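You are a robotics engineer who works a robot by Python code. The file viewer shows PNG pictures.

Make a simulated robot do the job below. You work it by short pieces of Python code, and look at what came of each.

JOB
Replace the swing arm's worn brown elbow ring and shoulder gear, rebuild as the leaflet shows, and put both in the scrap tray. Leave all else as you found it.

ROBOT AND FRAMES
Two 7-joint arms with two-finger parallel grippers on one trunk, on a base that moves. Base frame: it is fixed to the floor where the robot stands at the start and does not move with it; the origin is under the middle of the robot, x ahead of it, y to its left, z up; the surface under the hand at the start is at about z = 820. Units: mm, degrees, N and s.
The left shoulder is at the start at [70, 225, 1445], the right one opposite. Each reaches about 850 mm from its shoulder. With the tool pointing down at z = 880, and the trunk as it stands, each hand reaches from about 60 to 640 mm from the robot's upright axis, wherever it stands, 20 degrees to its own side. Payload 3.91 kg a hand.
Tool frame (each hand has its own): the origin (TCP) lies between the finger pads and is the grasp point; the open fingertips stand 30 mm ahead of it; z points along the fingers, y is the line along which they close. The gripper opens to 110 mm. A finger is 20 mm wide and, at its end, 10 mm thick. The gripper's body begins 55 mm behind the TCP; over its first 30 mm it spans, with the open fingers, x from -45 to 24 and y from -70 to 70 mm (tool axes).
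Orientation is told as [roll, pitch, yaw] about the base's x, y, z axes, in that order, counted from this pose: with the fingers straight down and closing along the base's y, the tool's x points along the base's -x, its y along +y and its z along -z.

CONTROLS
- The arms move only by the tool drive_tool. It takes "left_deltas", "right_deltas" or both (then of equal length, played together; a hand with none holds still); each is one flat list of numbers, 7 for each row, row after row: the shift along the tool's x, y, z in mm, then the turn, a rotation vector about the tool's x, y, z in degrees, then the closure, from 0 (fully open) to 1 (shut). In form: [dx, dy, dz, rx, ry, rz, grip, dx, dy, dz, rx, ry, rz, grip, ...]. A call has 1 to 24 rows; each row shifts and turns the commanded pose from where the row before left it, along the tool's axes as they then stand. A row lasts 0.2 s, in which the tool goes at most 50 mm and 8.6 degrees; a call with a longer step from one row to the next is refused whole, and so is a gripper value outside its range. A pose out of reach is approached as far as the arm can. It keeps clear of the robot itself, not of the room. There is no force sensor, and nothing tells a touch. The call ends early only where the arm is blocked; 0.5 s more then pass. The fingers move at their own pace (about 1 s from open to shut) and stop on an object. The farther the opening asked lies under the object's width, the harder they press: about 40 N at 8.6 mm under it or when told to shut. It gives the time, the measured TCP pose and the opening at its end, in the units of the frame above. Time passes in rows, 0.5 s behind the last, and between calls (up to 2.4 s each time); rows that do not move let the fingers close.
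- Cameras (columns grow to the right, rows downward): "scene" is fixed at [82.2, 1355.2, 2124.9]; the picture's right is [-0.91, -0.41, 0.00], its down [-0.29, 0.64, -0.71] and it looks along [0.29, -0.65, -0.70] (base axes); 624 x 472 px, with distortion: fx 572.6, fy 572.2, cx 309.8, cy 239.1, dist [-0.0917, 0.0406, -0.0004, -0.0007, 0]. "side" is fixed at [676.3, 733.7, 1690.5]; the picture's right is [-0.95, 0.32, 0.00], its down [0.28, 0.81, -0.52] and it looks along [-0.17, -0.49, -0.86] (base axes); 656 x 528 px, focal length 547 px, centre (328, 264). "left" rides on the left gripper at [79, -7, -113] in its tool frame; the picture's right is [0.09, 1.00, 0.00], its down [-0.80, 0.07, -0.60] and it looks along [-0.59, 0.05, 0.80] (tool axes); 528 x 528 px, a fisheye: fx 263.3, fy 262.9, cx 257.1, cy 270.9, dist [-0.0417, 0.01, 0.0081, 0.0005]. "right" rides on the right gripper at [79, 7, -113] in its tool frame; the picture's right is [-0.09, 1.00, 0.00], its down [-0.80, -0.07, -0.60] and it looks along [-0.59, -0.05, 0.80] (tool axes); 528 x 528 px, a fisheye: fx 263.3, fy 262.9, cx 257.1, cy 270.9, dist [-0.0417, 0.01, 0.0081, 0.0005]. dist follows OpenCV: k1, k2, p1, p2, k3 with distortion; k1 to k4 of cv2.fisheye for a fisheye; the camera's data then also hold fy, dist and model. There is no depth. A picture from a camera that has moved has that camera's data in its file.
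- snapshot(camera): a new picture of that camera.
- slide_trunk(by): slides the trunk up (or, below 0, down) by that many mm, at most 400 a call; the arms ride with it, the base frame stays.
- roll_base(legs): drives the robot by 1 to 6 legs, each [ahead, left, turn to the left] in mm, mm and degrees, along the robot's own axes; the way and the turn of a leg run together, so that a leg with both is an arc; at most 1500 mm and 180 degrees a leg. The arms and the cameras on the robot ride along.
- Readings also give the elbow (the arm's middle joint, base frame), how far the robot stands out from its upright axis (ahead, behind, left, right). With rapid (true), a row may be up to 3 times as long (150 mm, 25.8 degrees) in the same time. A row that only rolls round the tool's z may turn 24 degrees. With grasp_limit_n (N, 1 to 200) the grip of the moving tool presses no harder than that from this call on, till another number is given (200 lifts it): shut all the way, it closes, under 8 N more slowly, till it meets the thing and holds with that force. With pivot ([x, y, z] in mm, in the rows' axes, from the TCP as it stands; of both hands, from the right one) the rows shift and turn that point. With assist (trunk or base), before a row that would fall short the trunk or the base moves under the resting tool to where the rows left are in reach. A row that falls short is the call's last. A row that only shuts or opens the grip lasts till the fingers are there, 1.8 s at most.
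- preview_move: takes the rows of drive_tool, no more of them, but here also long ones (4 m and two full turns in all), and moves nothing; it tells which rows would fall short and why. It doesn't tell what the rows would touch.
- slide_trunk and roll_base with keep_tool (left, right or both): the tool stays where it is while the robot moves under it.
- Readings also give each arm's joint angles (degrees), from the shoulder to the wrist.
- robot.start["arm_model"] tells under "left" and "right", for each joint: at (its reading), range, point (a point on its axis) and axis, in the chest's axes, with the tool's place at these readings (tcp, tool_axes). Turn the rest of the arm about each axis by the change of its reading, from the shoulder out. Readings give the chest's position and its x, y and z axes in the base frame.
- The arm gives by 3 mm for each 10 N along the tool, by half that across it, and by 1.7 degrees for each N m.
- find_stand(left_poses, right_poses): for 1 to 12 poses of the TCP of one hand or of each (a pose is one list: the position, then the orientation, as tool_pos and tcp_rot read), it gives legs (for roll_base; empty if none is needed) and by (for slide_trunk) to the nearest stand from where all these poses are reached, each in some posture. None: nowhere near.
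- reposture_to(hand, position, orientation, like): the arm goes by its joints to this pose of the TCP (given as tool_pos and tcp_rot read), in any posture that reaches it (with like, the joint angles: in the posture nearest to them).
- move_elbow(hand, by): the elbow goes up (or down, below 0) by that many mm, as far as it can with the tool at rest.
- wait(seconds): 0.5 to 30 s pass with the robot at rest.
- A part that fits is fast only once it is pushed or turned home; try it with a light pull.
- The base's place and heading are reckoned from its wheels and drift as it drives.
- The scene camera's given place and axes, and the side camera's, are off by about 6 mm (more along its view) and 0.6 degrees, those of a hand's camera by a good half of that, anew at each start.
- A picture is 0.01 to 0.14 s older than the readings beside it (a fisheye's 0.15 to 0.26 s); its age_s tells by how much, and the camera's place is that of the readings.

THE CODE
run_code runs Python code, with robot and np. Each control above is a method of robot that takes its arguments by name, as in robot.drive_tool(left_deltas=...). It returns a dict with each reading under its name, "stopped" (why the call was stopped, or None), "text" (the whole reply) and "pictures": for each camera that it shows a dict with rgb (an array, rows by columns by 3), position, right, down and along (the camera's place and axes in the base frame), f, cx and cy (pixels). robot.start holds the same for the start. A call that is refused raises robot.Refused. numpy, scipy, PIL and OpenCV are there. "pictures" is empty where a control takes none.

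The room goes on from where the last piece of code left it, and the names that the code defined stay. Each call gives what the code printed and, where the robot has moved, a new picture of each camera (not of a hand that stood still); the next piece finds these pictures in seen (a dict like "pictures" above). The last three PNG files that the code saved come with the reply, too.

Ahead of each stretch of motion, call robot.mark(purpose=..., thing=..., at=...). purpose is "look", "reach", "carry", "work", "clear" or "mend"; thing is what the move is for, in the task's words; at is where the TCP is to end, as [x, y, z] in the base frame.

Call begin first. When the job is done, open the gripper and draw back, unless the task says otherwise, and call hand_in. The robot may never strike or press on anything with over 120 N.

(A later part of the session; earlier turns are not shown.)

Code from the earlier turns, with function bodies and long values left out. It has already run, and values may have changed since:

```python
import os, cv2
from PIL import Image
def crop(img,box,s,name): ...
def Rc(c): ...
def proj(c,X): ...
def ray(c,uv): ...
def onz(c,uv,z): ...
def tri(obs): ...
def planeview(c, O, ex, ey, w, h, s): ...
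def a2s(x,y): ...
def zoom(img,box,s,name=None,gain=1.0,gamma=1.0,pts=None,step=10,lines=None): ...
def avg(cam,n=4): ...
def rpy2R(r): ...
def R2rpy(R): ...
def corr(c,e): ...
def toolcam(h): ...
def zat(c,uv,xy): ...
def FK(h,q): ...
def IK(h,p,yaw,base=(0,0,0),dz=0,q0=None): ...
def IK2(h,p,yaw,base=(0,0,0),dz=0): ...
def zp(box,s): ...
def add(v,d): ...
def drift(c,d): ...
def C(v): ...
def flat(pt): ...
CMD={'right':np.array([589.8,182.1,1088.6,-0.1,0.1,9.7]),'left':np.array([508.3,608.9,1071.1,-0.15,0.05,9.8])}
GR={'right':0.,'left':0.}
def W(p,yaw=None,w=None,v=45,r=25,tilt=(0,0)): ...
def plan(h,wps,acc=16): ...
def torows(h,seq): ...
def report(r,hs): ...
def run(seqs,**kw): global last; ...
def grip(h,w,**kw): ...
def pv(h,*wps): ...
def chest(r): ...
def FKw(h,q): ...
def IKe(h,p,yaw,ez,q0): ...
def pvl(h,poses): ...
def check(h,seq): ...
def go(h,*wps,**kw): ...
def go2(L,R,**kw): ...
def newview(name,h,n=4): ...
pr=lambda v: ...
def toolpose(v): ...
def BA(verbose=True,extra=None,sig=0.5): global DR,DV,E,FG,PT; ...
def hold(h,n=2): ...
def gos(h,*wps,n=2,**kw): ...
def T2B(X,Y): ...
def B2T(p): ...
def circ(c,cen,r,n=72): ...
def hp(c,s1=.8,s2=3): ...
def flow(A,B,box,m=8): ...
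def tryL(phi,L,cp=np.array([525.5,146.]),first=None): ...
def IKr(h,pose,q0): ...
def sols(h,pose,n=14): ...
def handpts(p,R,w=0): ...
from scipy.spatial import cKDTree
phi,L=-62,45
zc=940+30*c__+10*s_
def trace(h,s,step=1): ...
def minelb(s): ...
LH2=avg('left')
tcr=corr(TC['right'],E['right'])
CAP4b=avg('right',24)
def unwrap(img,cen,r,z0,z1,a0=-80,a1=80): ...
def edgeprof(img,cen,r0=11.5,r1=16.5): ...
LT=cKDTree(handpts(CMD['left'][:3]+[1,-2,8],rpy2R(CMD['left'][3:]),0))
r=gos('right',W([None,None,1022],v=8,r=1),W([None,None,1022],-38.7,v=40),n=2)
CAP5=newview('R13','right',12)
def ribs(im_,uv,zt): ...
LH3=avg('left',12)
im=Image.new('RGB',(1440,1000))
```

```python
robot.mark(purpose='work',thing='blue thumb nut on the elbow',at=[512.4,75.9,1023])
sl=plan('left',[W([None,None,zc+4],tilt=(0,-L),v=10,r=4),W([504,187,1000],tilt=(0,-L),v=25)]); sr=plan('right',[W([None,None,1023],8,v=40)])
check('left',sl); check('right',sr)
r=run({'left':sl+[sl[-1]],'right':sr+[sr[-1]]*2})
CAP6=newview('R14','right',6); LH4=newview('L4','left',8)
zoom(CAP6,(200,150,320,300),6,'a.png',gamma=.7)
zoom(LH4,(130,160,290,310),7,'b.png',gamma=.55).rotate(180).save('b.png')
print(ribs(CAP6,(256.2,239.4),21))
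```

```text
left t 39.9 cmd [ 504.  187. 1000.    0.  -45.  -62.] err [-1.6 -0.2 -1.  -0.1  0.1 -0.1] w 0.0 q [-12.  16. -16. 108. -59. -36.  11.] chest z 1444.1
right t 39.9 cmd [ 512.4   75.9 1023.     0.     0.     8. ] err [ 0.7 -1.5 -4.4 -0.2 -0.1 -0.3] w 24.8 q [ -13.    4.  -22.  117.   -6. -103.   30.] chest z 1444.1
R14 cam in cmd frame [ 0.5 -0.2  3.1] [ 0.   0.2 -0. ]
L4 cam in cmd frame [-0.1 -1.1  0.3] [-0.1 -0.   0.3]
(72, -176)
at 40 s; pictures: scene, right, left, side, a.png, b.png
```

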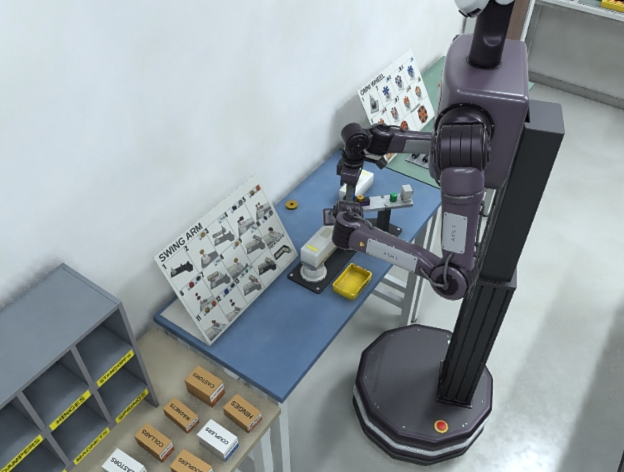

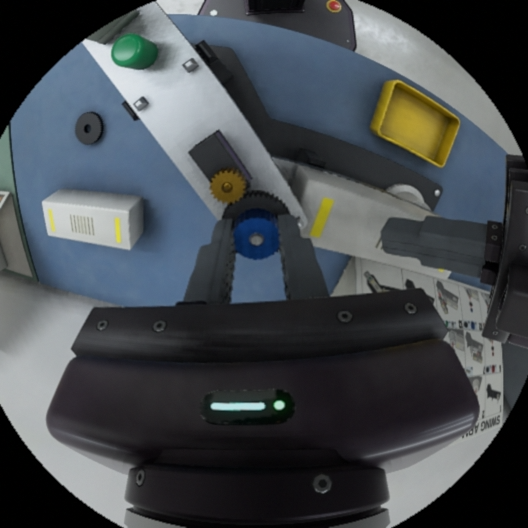

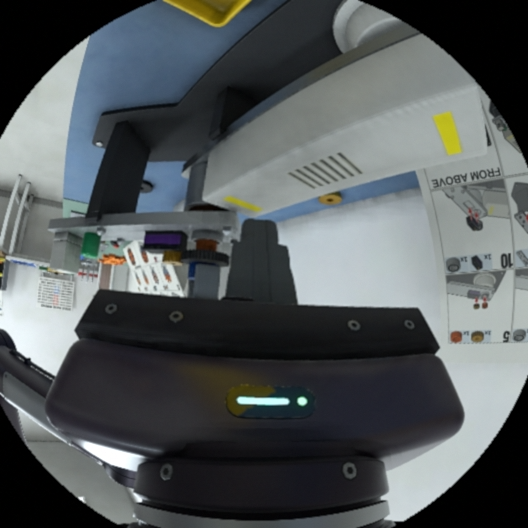

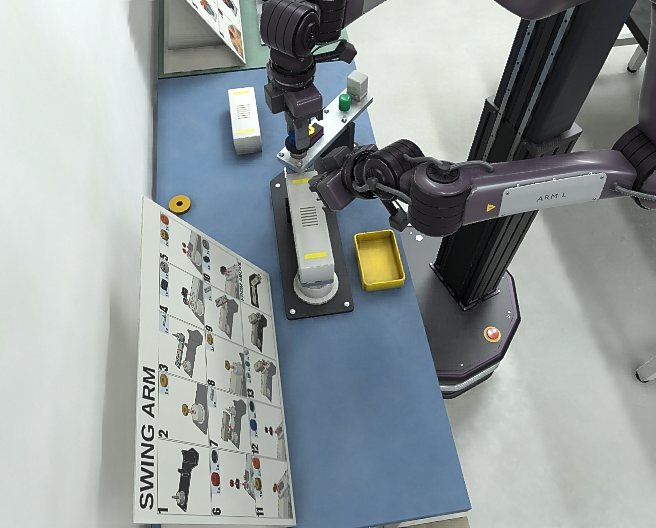

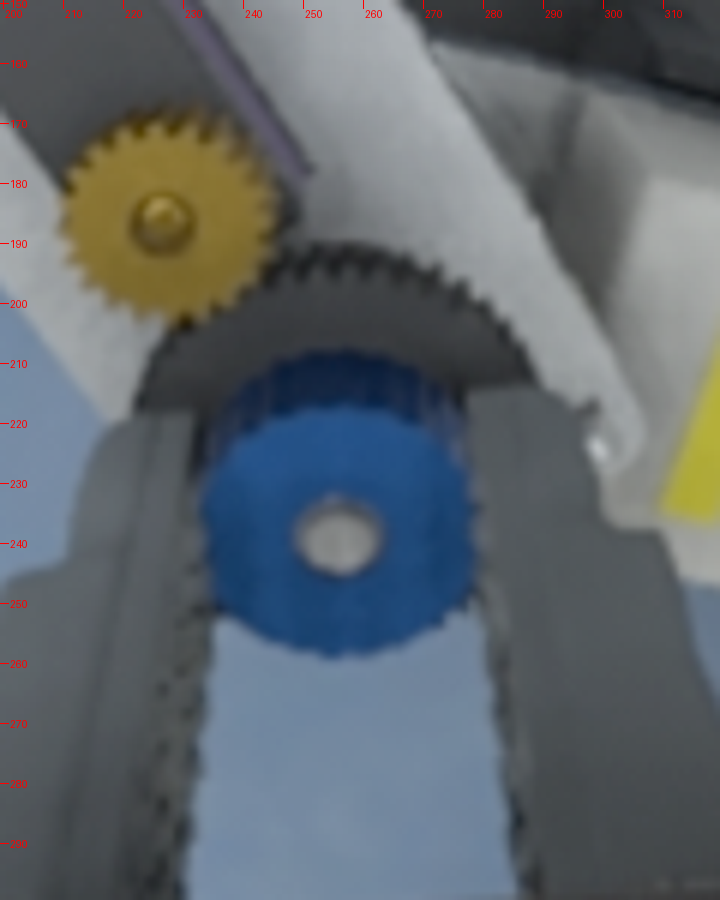

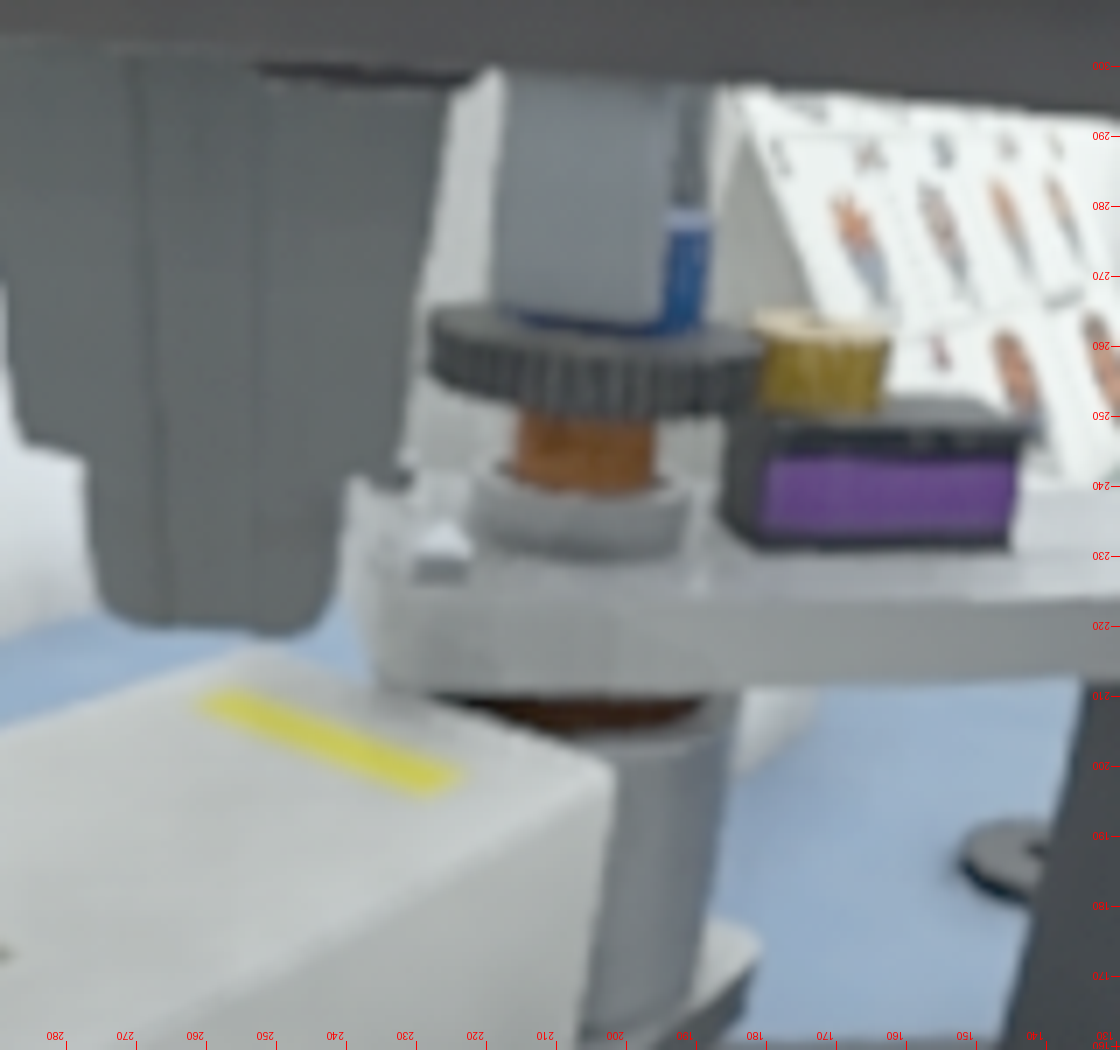

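```python
def rollseq(q0,dyaw,g,mx=23.5):
    n=int(np.ceil(abs(dyaw)/mx))+1
    w=np.ones(n); w[0]=w[-1]=.5; w*=dyaw/w.sum(); out=[]; q=q0.copy()
    for d in w: q=q.copy(); q[5]+=d; out.append((q,g))
    return out
def at(q,**k):
    q=q.copy()
    for n,v in k.items(): q['x y z r p yaw'.split().index(n)]=v
    return q
gw=lambda w:float(np.clip(1-w/110,0,1))
def regrip(h,zrel,zgrip,dyaw,wopen=38):
    q=at(CMD[h],z=zrel); s=[(q,1.)] if abs(zrel-CMD[h][2])>.2 else []
    s+=[(q,gw(wopen))]
    if abs(zgrip-zrel)>.2: q=at(q,z=zgrip); s+=[(q,gw(wopen))]
    s+=rollseq(q,dyaw,gw(wopen)); s+=[s[-1],(s[-1][0],1.)]
    check(h,s); return run({h:s})
def turn(h,dz,dyaw,n=1,**kw):
    q=at(CMD[h],z=CMD[h][2]+dz); s=([(q,GR[h])] if abs(dz)>.1 else [])+rollseq(q,dyaw,GR[h]); s+=[s[-1]]*n
    check(h,s); return run({h:s},**kw)
print(LT.query(handpts(np.array([512.4,75.9,1019]),rpy2R([0,0,-172]),38))[0].min(), cKDTree(handpts(CMD['left'][:3],rpy2R(CMD['left'][3:]),0)).query(handpts(np.array([512.4,75.9,1019]),rpy2R([0,0,-172]),38))[0].min())
robot.mark(purpose='work',thing='blue thumb nut on the elbow',at=[512.4,75.9,1020])
r=regrip('right',1020,1020,-180)
CAP7=newview('R15','right',6); LH5=avg('left',6)
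im=Image.new('RGB',(1440,900)); im.paste(zoom(CAP6,(200,150,320,300),6,gamma=.7),(0,0)); im.paste(zoom(CAP7,(200,150,320,300),6,gamma=.7),(720,0)); im.save('a.png')
zoom(LH5,(160,225,240,300),12,'b.png',gamma=.55).rotate(180).save('b.png')
```

```text
17.10812290091271 23.514163382300364
right t 43.8 cmd [ 512.4   75.9 1020.     0.     0.  -172. ] err [ 0.7 -1.9 -1.3  0.  -0.1  0.1] w 24.8 q [   4.   20.  -50.  113.   61. -109.  172.] chest z 1444.4
R15 cam in cmd frame [-0.1  1.9  0.4] [0.1 0.1 0.1]
at 44 s; pictures: scene, right, side, a.png, b.png
```

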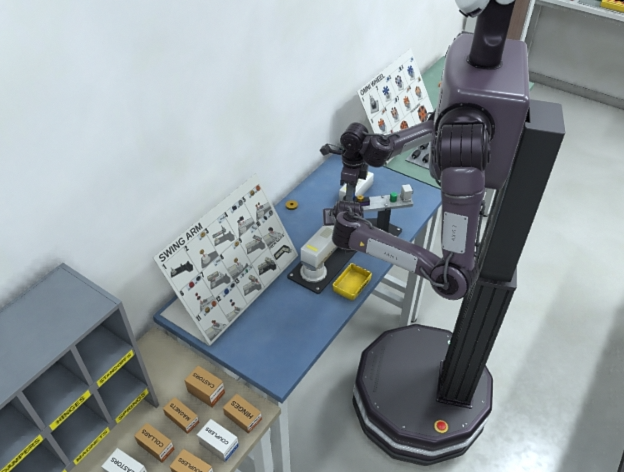

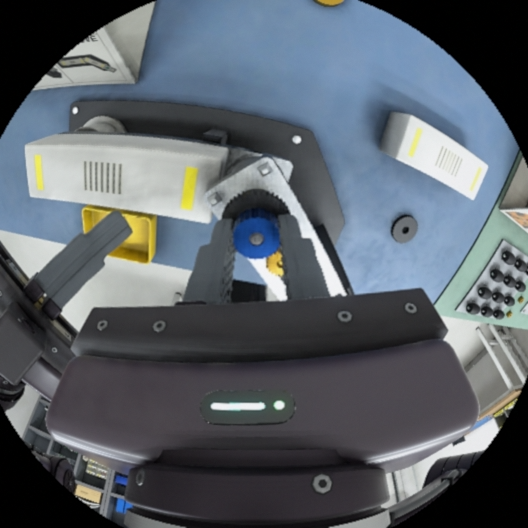

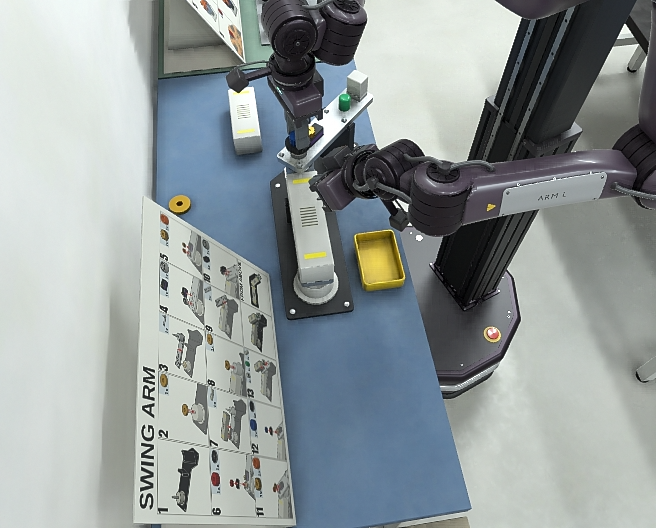

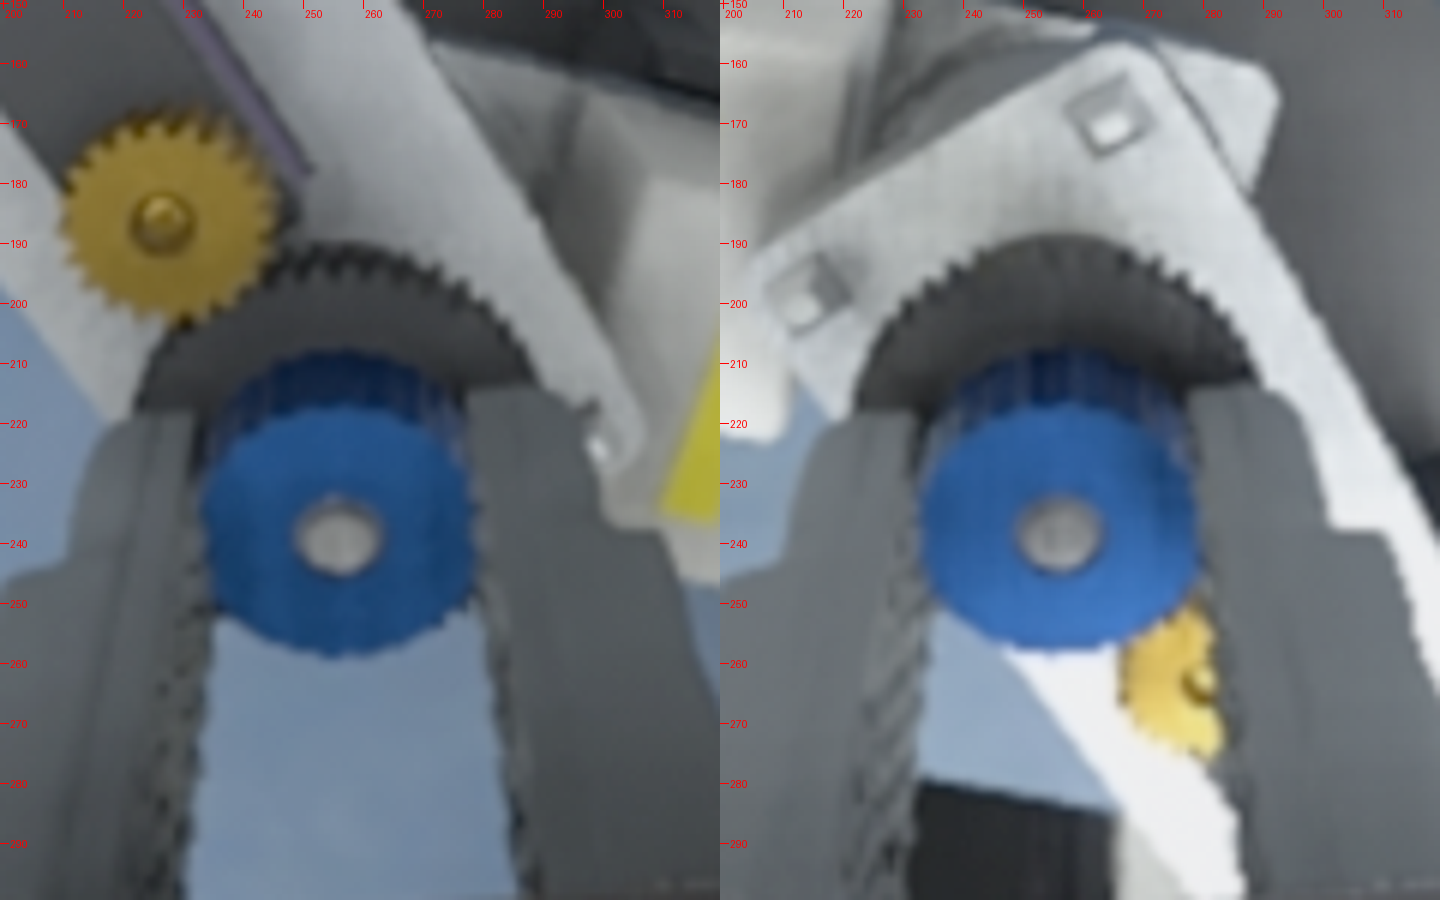

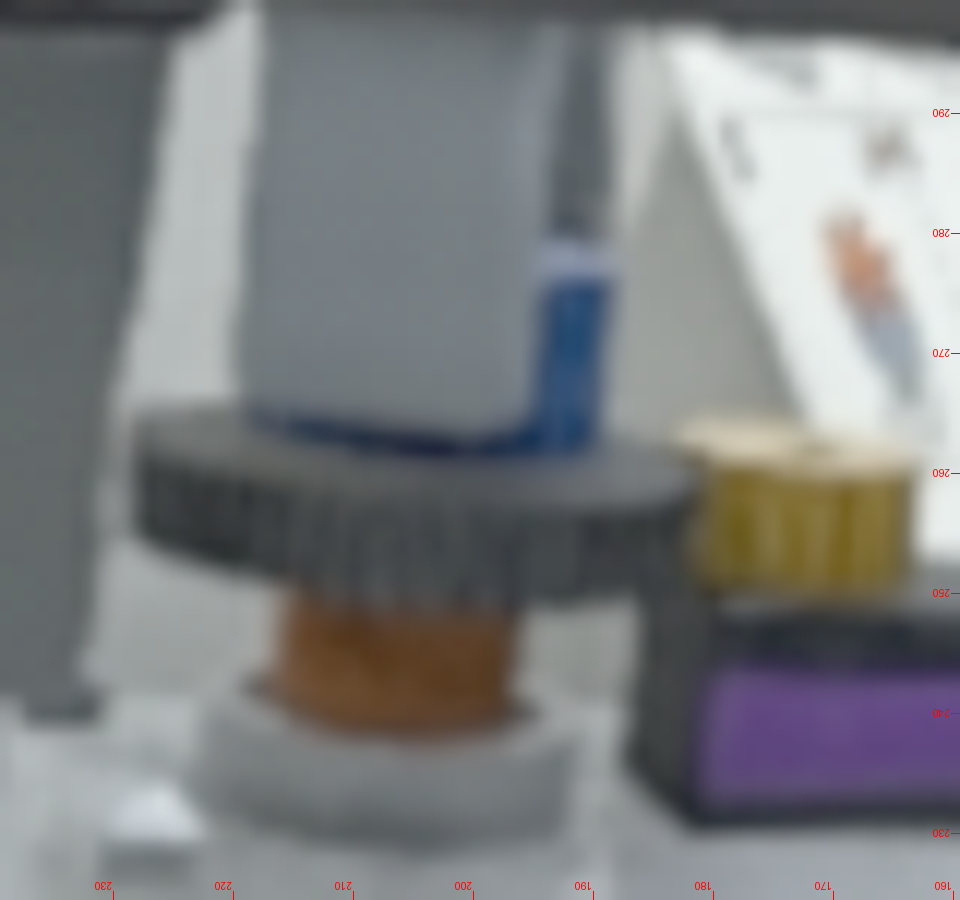

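```python
r=turn('right',3.5,180,n=2)
CAP8=newview('R16','right',6); LH6=avg('left',6)
im=Image.new('RGB',(1440,900)); im.paste(zoom(CAP6,(200,150,320,300),6,gamma=.7),(0,0)); im.paste(zoom(CAP8,(200,150,320,300),6,gamma=.7),(720,0)); im.save('a.png')
im=Image.new('RGB',(1600,750)); im.paste(zoom(LH5,(160,225,240,300),10,gamma=.55).rotate(180),(0,0)); im.paste(zoom(LH6,(160,225,240,300),10,gamma=.55).rotate(180),(800,0)); im.save('b.png')
print(ribs(CAP7,(256.2,239.0),21),ribs(CAP8,(256.2,239.0),21))
```

```text
right t 46.3 cmd [ 512.4   75.9 1023.5    0.     0.     8. ] err [ 0.3  0.1 -2.6 -0.1  0.2  0.4] w 24.8 q [ -12.    7.  -25.  117.    4. -103.   24.] chest z 1444.4
R16 cam in cmd frame [-1.1 -1.7  3.7] [-0.1 -0.1  0.3]
(94, 172) (75, -179)
at 46 s; pictures: scene, right, side, a.png, b.png
```

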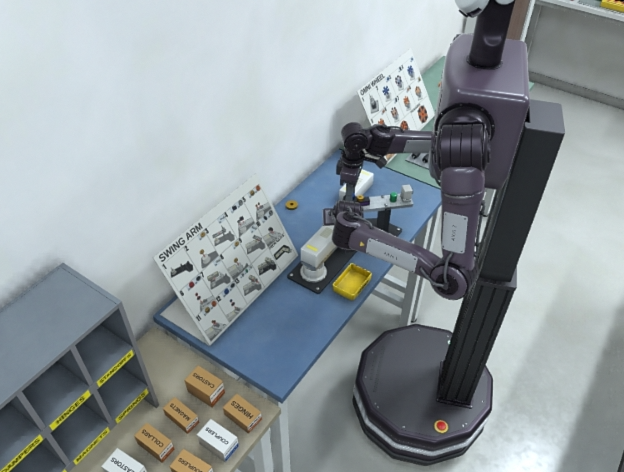

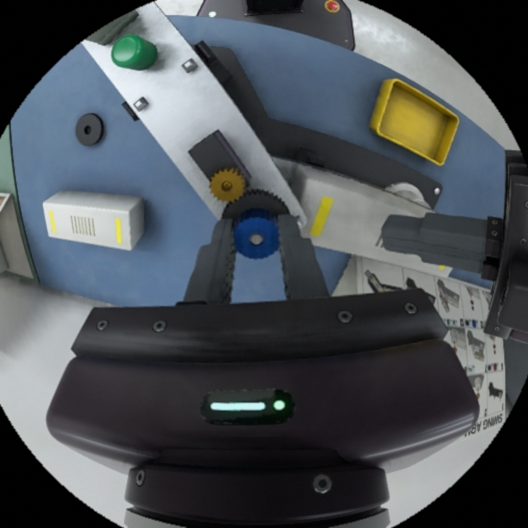

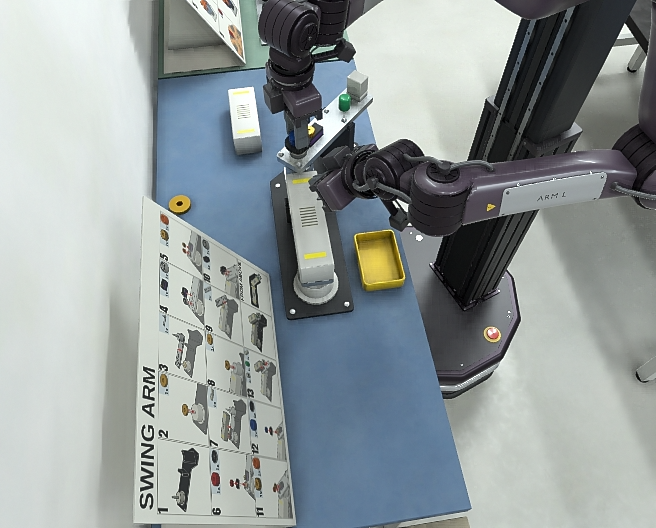

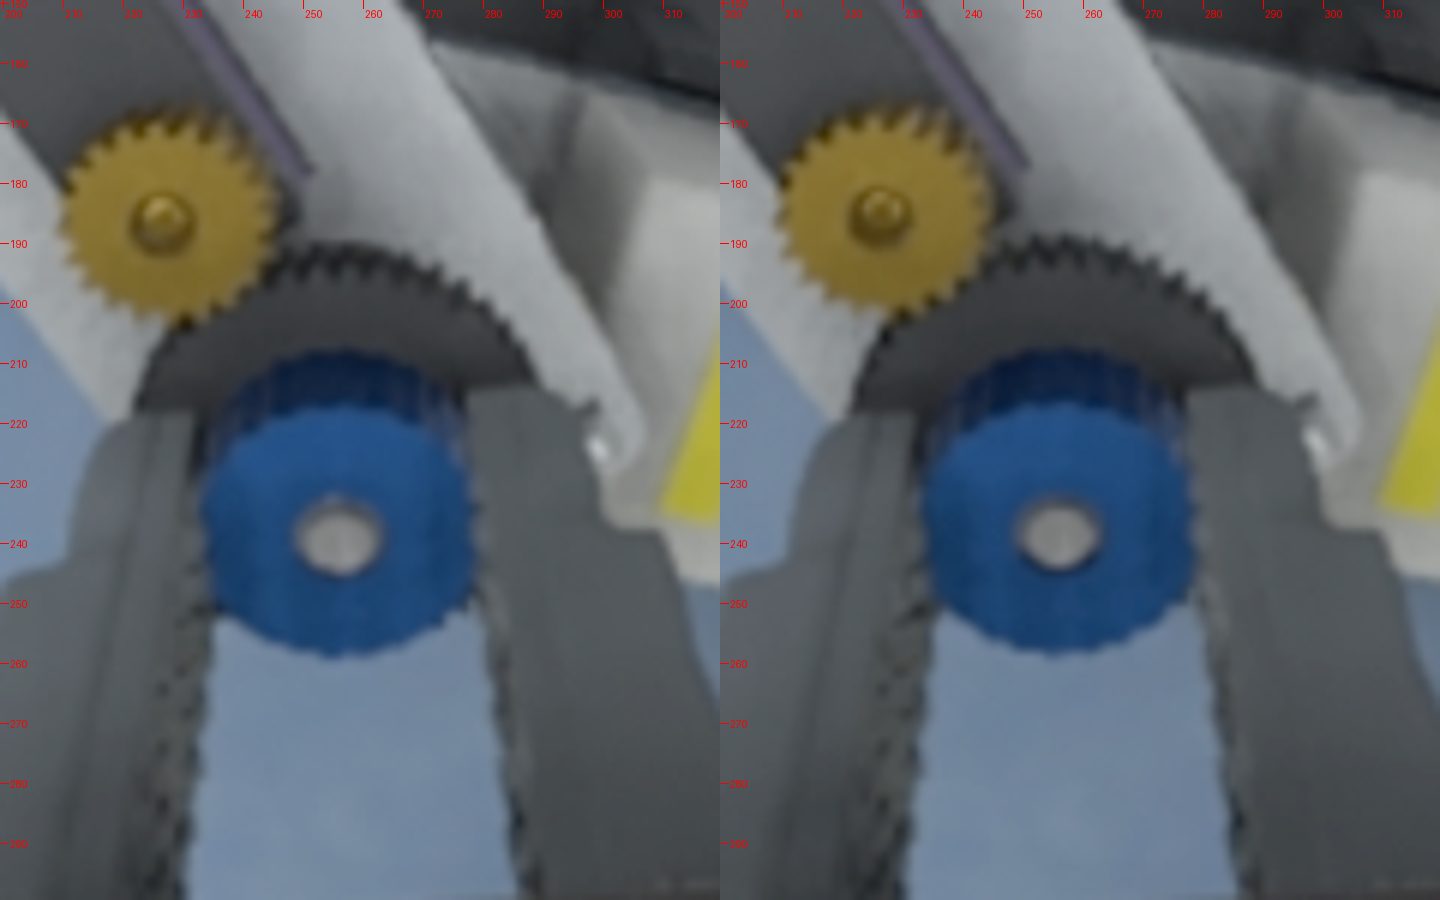

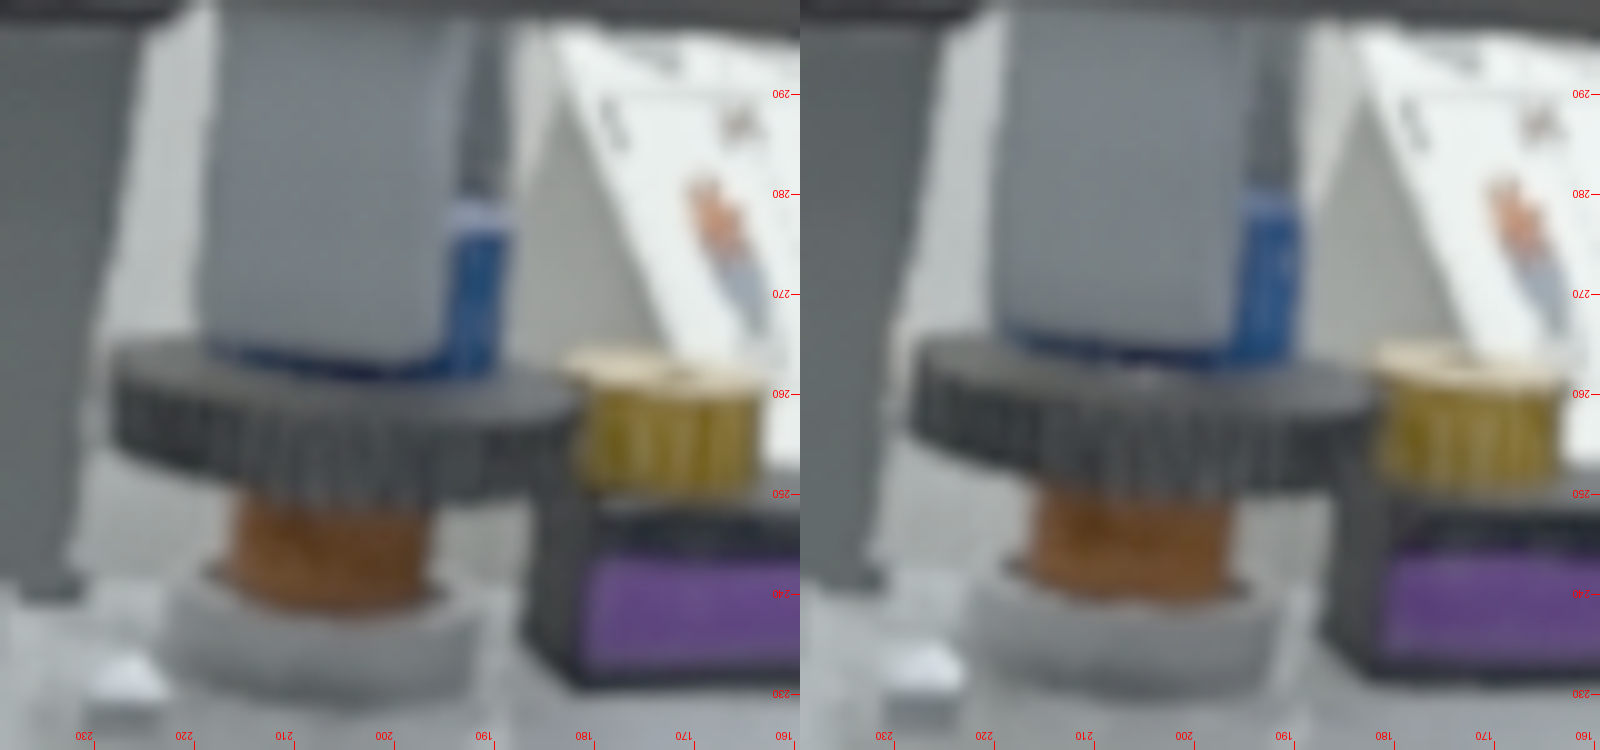

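```python
def gapinfo(A,B): return dict(cap=flow(A,B,(186,258,196,283),6),spacer=flow(A,B,(186,228,224,252),6),motor=flow(A,B,(144,228,184,262),6))
print(gapinfo(LH5,LH6), gapinfo(LH4,LH6))
TURNS=311
r=regrip('right',1021,1020.5,-180)
LA=avg('left',6)
r=turn('right',3.5,180,n=2); TURNS+=180
CAP9=newview('R17','right',6); LH7=avg('left',6)
print(gapinfo(LA,LH7), gapinfo(LH6,LH7))
im=Image.new('RGB',(1440,900)); im.paste(zoom(CAP8,(200,150,320,300),6,gamma=.7),(0,0)); im.paste(zoom(CAP9,(200,150,320,300),6,gamma=.7),(720,0)); im.save('a.png')
im=Image.new('RGB',(1600,750)); im.paste(zoom(LA,(160,225,240,300),10,gamma=.55).rotate(180),(0,0)); im.paste(zoom(LH7,(160,225,240,300),10,gamma=.55).rotate(180),(800,0)); im.save('b.png')
```

```text
{'cap': ([0.71, 1.29], 0.91), 'spacer': ([0.0, 0.8], 0.97), 'motor': ([0.01, 0.39], 0.97)} {'cap': ([1.1, 0.89], 0.93), 'spacer': ([0.45, 0.19], 0.98), 'motor': ([0.39, 0.07], 0.98)}
right t 50.1 cmd [ 512.4   75.9 1020.5    0.     0.  -172. ] err [ 0.4 -1.3 -1.1  0.   0.   0. ] w 25.0 q [   5.   21.  -50.  112.   63. -109.  172.] chest z 1444.4
right t 52.6 cmd [ 512.4   75.9 1024.     0.     0.     8. ] err [-0.5 -0.6 -3.6 -0.2  0.1  0.2] w 24.9 q [ -12.    7.  -26.  117.    5. -103.   23.] chest z 1444.9
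R17 cam in cmd frame [-1.  -0.5  2. ] [-0.   0.2  0.1]
{'cap': ([-0.77, 0.91], 0.97), 'spacer': ([-0.8, 0.57], 0.96), 'motor': ([-0.64, 0.19], 0.98)} {'cap': ([-0.79, 0.36], 0.97), 'spacer': ([-0.3, -0.1], 0.98), 'motor': ([-0.26, -0.09], 0.98)}
at 53 s; pictures: scene, side, a.png, b.png
```

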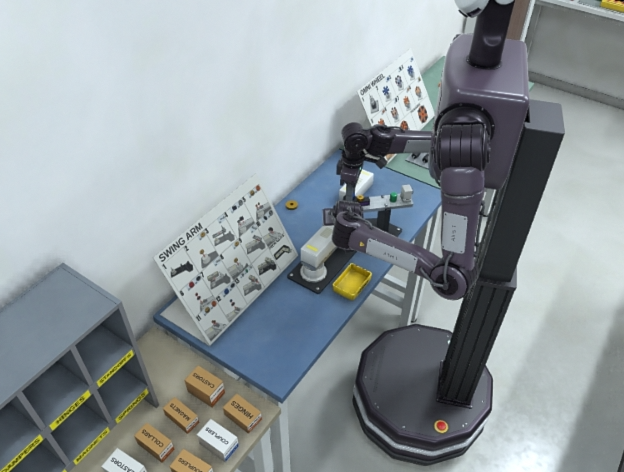

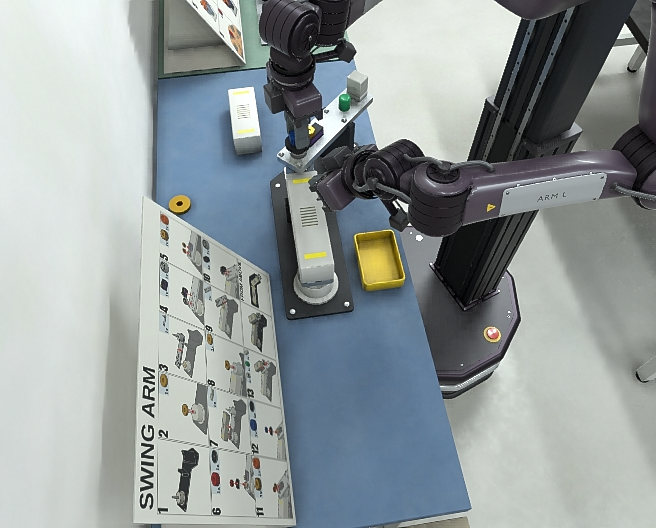

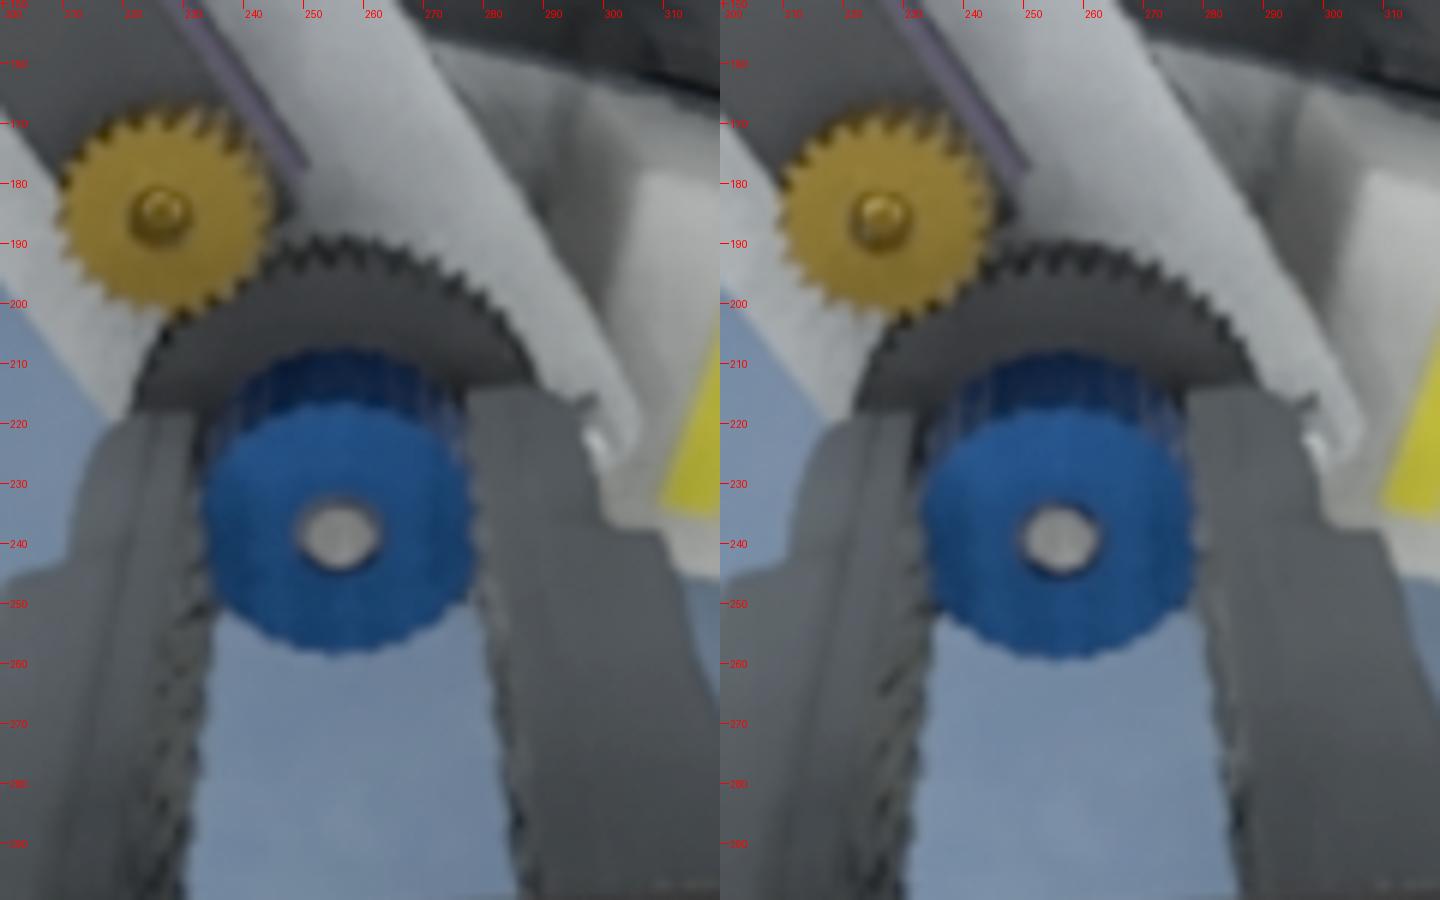

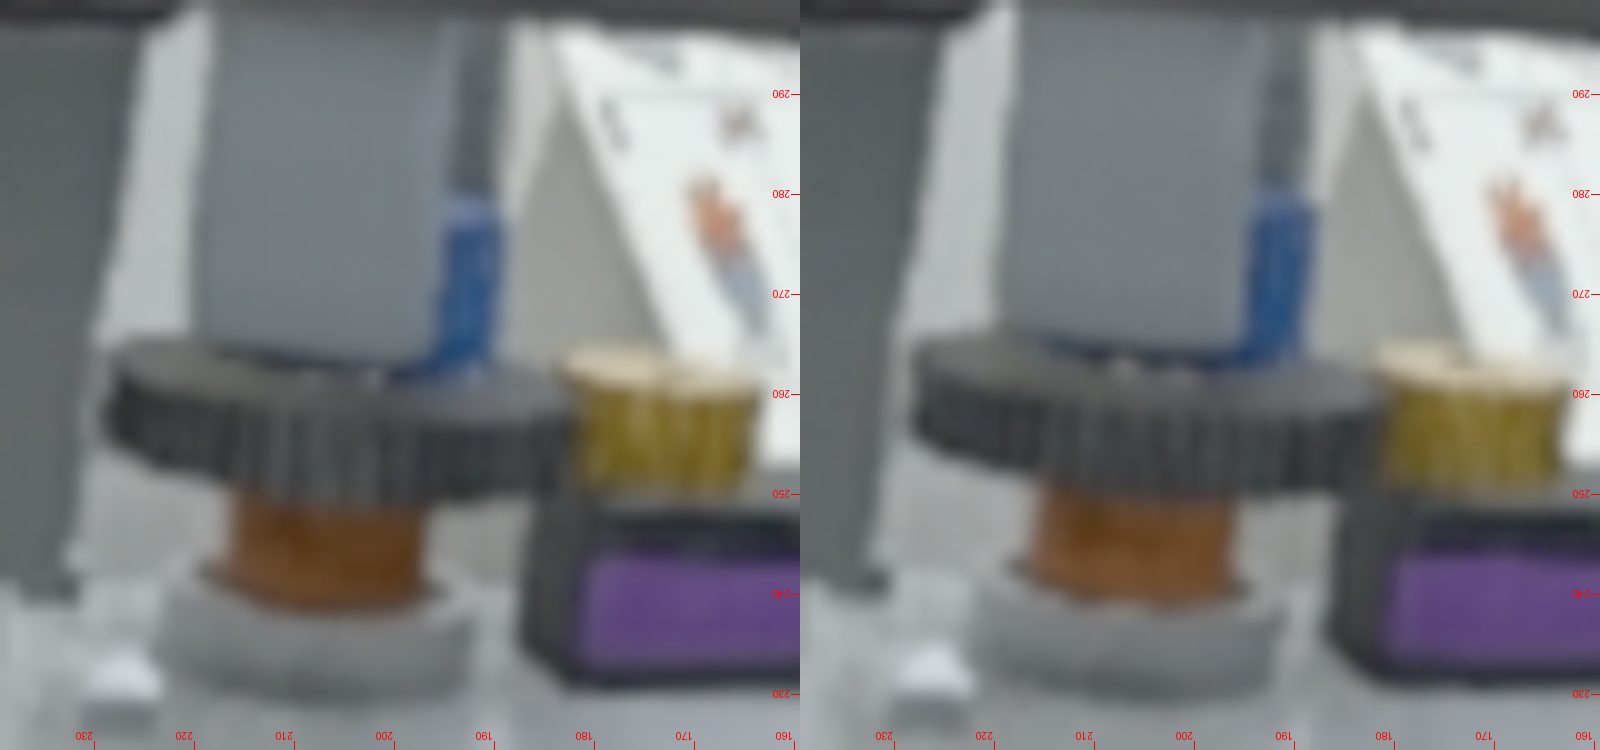

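```python
zg=1021.0
for k in range(2):
    r=regrip('right',zg+.5,zg,-180)
    LA=avg('left',6)
    r=turn('right',3.5,180,n=2); TURNS+=180
    LB=avg('left',6); gi=gapinfo(LA,LB); print(TURNS,gi,gapinfo(LH4,LB))
    zg+=.6
    if gi['cap'][0][1]-gi['spacer'][0][1]>1.5: print('free'); break
CAP10=newview('R18','right',6)
im=Image.new('RGB',(1440,900)); im.paste(zoom(CAP9,(200,150,320,300),6,gamma=.7),(0,0)); im.paste(zoom(CAP10,(200,150,320,300),6,gamma=.7),(720,0)); im.save('a.png')
im=Image.new('RGB',(1600,750)); im.paste(zoom(LA,(160,225,240,300),10,gamma=.55).rotate(180),(0,0)); im.paste(zoom(LB,(160,225,240,300),10,gamma=.55).rotate(180),(800,0)); im.save('b.png')
```

```text
right t 57.1 cmd [ 512.4   75.9 1021.     0.     0.  -172. ] err [-0.7 -1.1 -1.  -0.1  0.2  0. ] w 24.9 q [   5.   21.  -51.  112.   63. -109.  172.] chest z 1444.8
right t 59.6 cmd [ 512.4   75.9 1024.5    0.     0.     8. ] err [-0.3 -0.4 -3.7 -0.1  0.2  0. ] w 24.9 q [ -11.    7.  -26.  117.    6. -103.   22.] chest z 1444.3
671 {'cap': ([0.08, 0.94], 0.97), 'spacer': ([-0.31, 0.09], 0.98), 'motor': ([-0.26, -0.01], 0.99)} {'cap': ([0.79, 1.99], 0.9), 'spacer': ([0.56, -0.6], 0.97), 'motor': ([0.35, -0.33], 0.97)}
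right t 63.5 cmd [ 512.4   75.9 1021.6    0.     0.  -172. ] err [-0.3 -0.4 -1.7 -0.1 -0.2  0.1] w 24.9 q [   6.   21.  -51.  112.   64. -110.  171.] chest z 1444.3
right t 66.0 cmd [ 512.4   75.9 1025.1    0.     0.     8. ] err [-0.5  0.5 -4.6 -0.2  0.2  0.1] w 24.9 q [ -11.    8.  -26.  117.    7. -104.   22.] chest z 1444.3
851 {'cap': ([0.24, 1.5], 0.94), 'spacer': ([0.02, 1.15], 0.98), 'motor': ([0.05, 0.6], 0.97)} {'cap': ([1.1, 3.25], 0.93), 'spacer': ([0.88, 0.4], 0.97), 'motor': ([0.67, 0.27], 0.96)}
R18 cam in cmd frame [-0.9 -0.8  4.5] [-0.2  0.1  0.2]
at 66 s; pictures: scene, side, a.png, b.png
```

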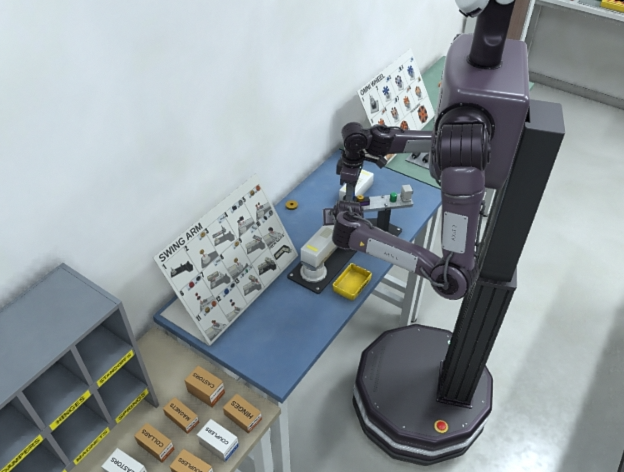

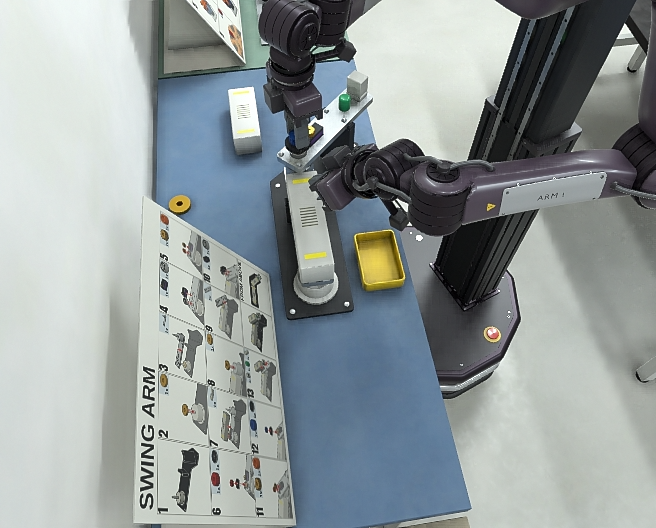

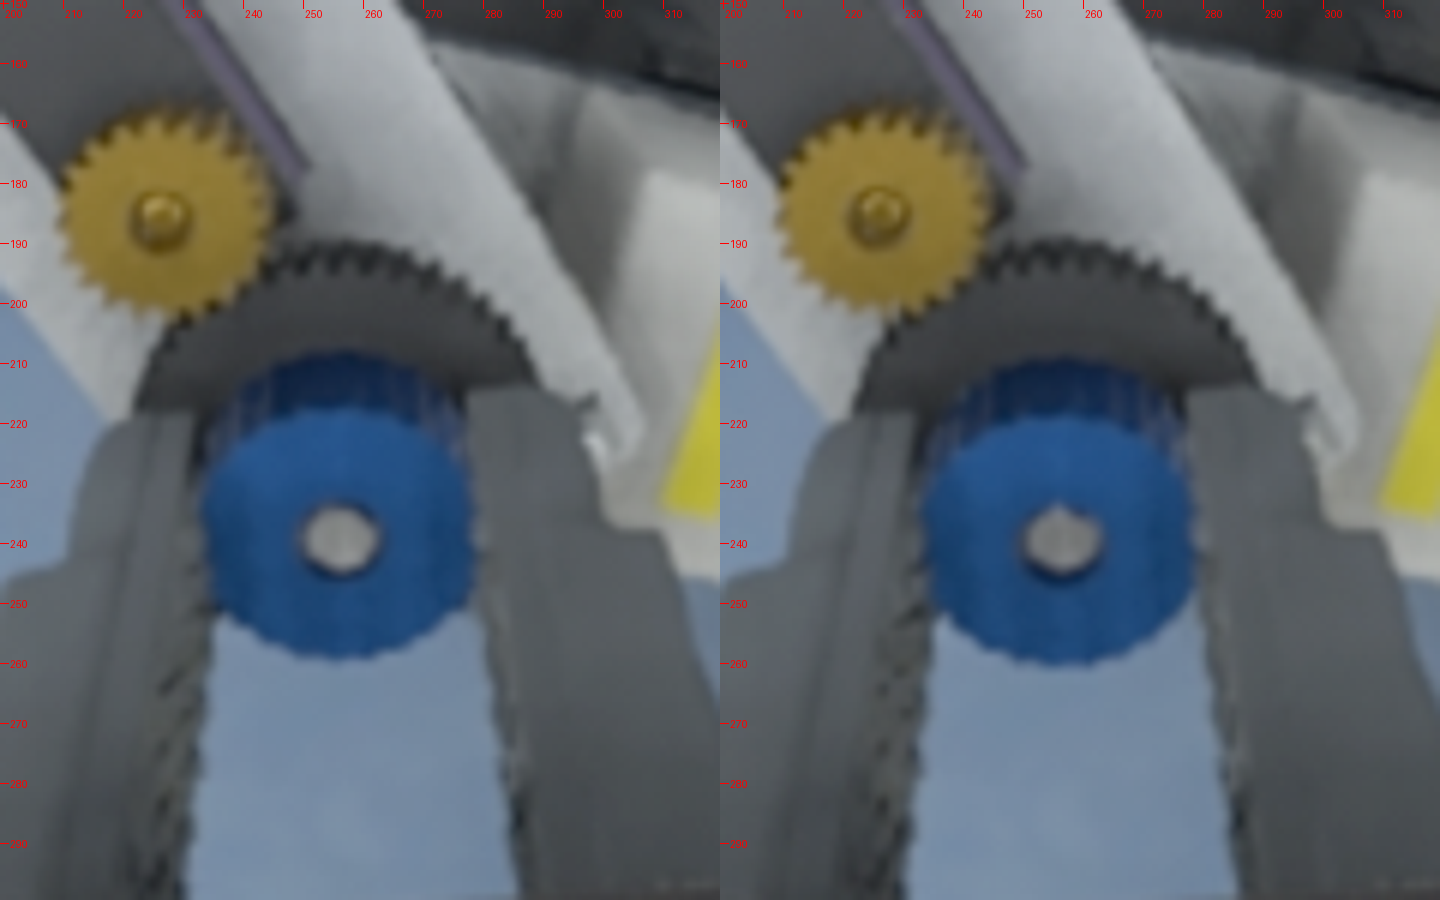

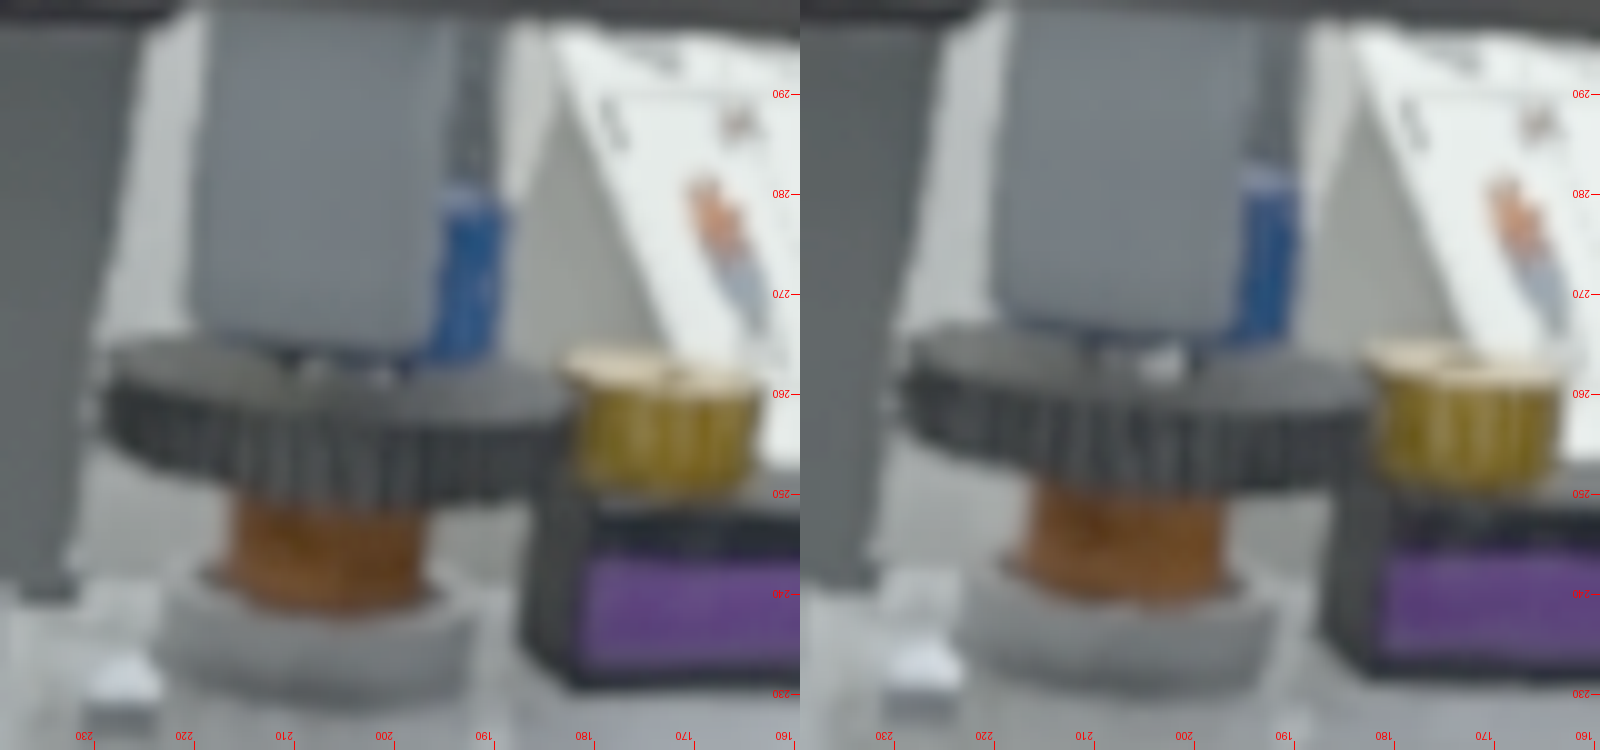

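```python
zg=1022.0
def gapinfo(A,B,dv=0): return dict(cap=flow(A,B,(187,262+dv,196,286+dv),6),spacer=flow(A,B,(186,228,224,252),6))
for k in range(4):
    r=regrip('right',zg+.3,zg,-180)
    LA=avg('left',6)
    r=turn('right',3.5,180,n=1); TURNS+=180
    LB=avg('left',6); gi=gapinfo(LA,LB,k); print(TURNS,gi,gapinfo(LH4,LB,-3))
    zg+=.75
    if gi['cap'][0][1]-gi['spacer'][0][1]>1.6: print('free'); break
CAP11=newview('R19','right',6)
im=Image.new('RGB',(1440,900)); im.paste(zoom(CAP10,(200,150,320,300),6,gamma=.7),(0,0)); im.paste(zoom(CAP11,(200,150,320,300),6,gamma=.7),(720,0)); im.save('a.png')
im=Image.new('RGB',(1600,750)); im.paste(zoom(LA,(160,225,240,300),10,gamma=.55).rotate(180),(0,0)); im.paste(zoom(LB,(160,225,240,300),10,gamma=.55).rotate(180),(800,0)); im.save('b.png')
```

```text
right t 69.9 cmd [ 512.4   75.9 1022.     0.     0.  -172. ] err [-0.5  0.4 -1.6 -0.2 -0.3  0.1] w 24.9 q [   6.   21.  -52.  112.   64. -110.  171.] chest z 1444.3
right t 72.5 cmd [ 512.4   75.9 1025.5    0.     0.     8. ] err [ 0.5  1.1 -2.3 -0.2  0.1  0.1] w 24.6 q [ -11.    8.  -27.  117.   10. -104.   21.] chest z 1444.7
1031 {'cap': ([-0.6, 1.33], 0.94), 'spacer': ([-0.58, 0.8], 0.96)} {'cap': ([0.71, 3.71], 0.92), 'spacer': ([0.6, 0.11], 0.98)}
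right t 76.5 cmd [ 512.4   75.9 1022.8    0.     0.  -172. ] err [ 1.2 -1.  -2.   0.1 -0.1 -0.2] w 24.6 q [   7.   22.  -53.  112.   66. -110.  171.] chest z 1444.7
right t 79.2 cmd [ 512.4   75.9 1026.2    0.     0.     8. ] err [-0.7 -0.2 -3.2 -0.1  0.2  0.2] w 24.6 q [ -12.    7.  -26.  117.    6. -104.   23.] chest z 1446.2
1211 {'cap': ([-0.58, 1.17], 0.9), 'spacer': ([-0.4, 0.66], 0.97)} {'cap': ([0.56, 4.42], 0.92), 'spacer': ([0.56, -0.13], 0.98)}
right t 83.1 cmd [ 512.4   75.9 1023.5    0.     0.  -172. ] err [-0.4 -0.3 -0.3  0.1 -0.1  0. ] w 24.6 q [   6.   21.  -51.  113.   63. -110.  172.] chest z 1446.2
right t 85.5 cmd [ 512.4   75.9 1027.     0.     0.     8. ] err [ 0.3  0.9 -3.1 -0.1  0.   0. ] w 24.6 q [ -11.    8.  -26.  117.    7. -104.   22.] chest z 1446.2
1391 {'cap': ([-0.3, 1.35], 0.94), 'spacer': ([-0.47, 0.81], 0.96)} {'cap': ([1.13, 5.43], 0.91), 'spacer': ([0.69, 0.14], 0.98)}
right t 89.1 cmd [ 512.4   75.9 1024.2    0.     0.  -172. ] err [ 0.9 -0.6 -1.6  0.  -0.1 -0.1] w 24.6 q [   6.   21.  -51.  112.   64. -110.  172.] chest z 1446.2
right t 91.5 cmd [ 512.4   75.9 1027.8    0.     0.     8. ] err [ 0.   0.6 -2.  -0.2 -0.1  0. ] w 24.6 q [ -11.    8.  -26.  117.    7. -104.   22.] chest z 1445.4
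1571 {'cap': ([-0.47, 3.19], 0.94), 'spacer': ([-0.1, 0.0], 0.99)} {'cap': ([1.25, 6.0], 0.61), 'spacer': ([1.19, -0.76], 0.98)}
free
R19 cam in cmd frame [-0.5 -1.3  1.3] [0.  0.1 0.2]
at 91 s; pictures: scene, right, side, a.png, b.png
```

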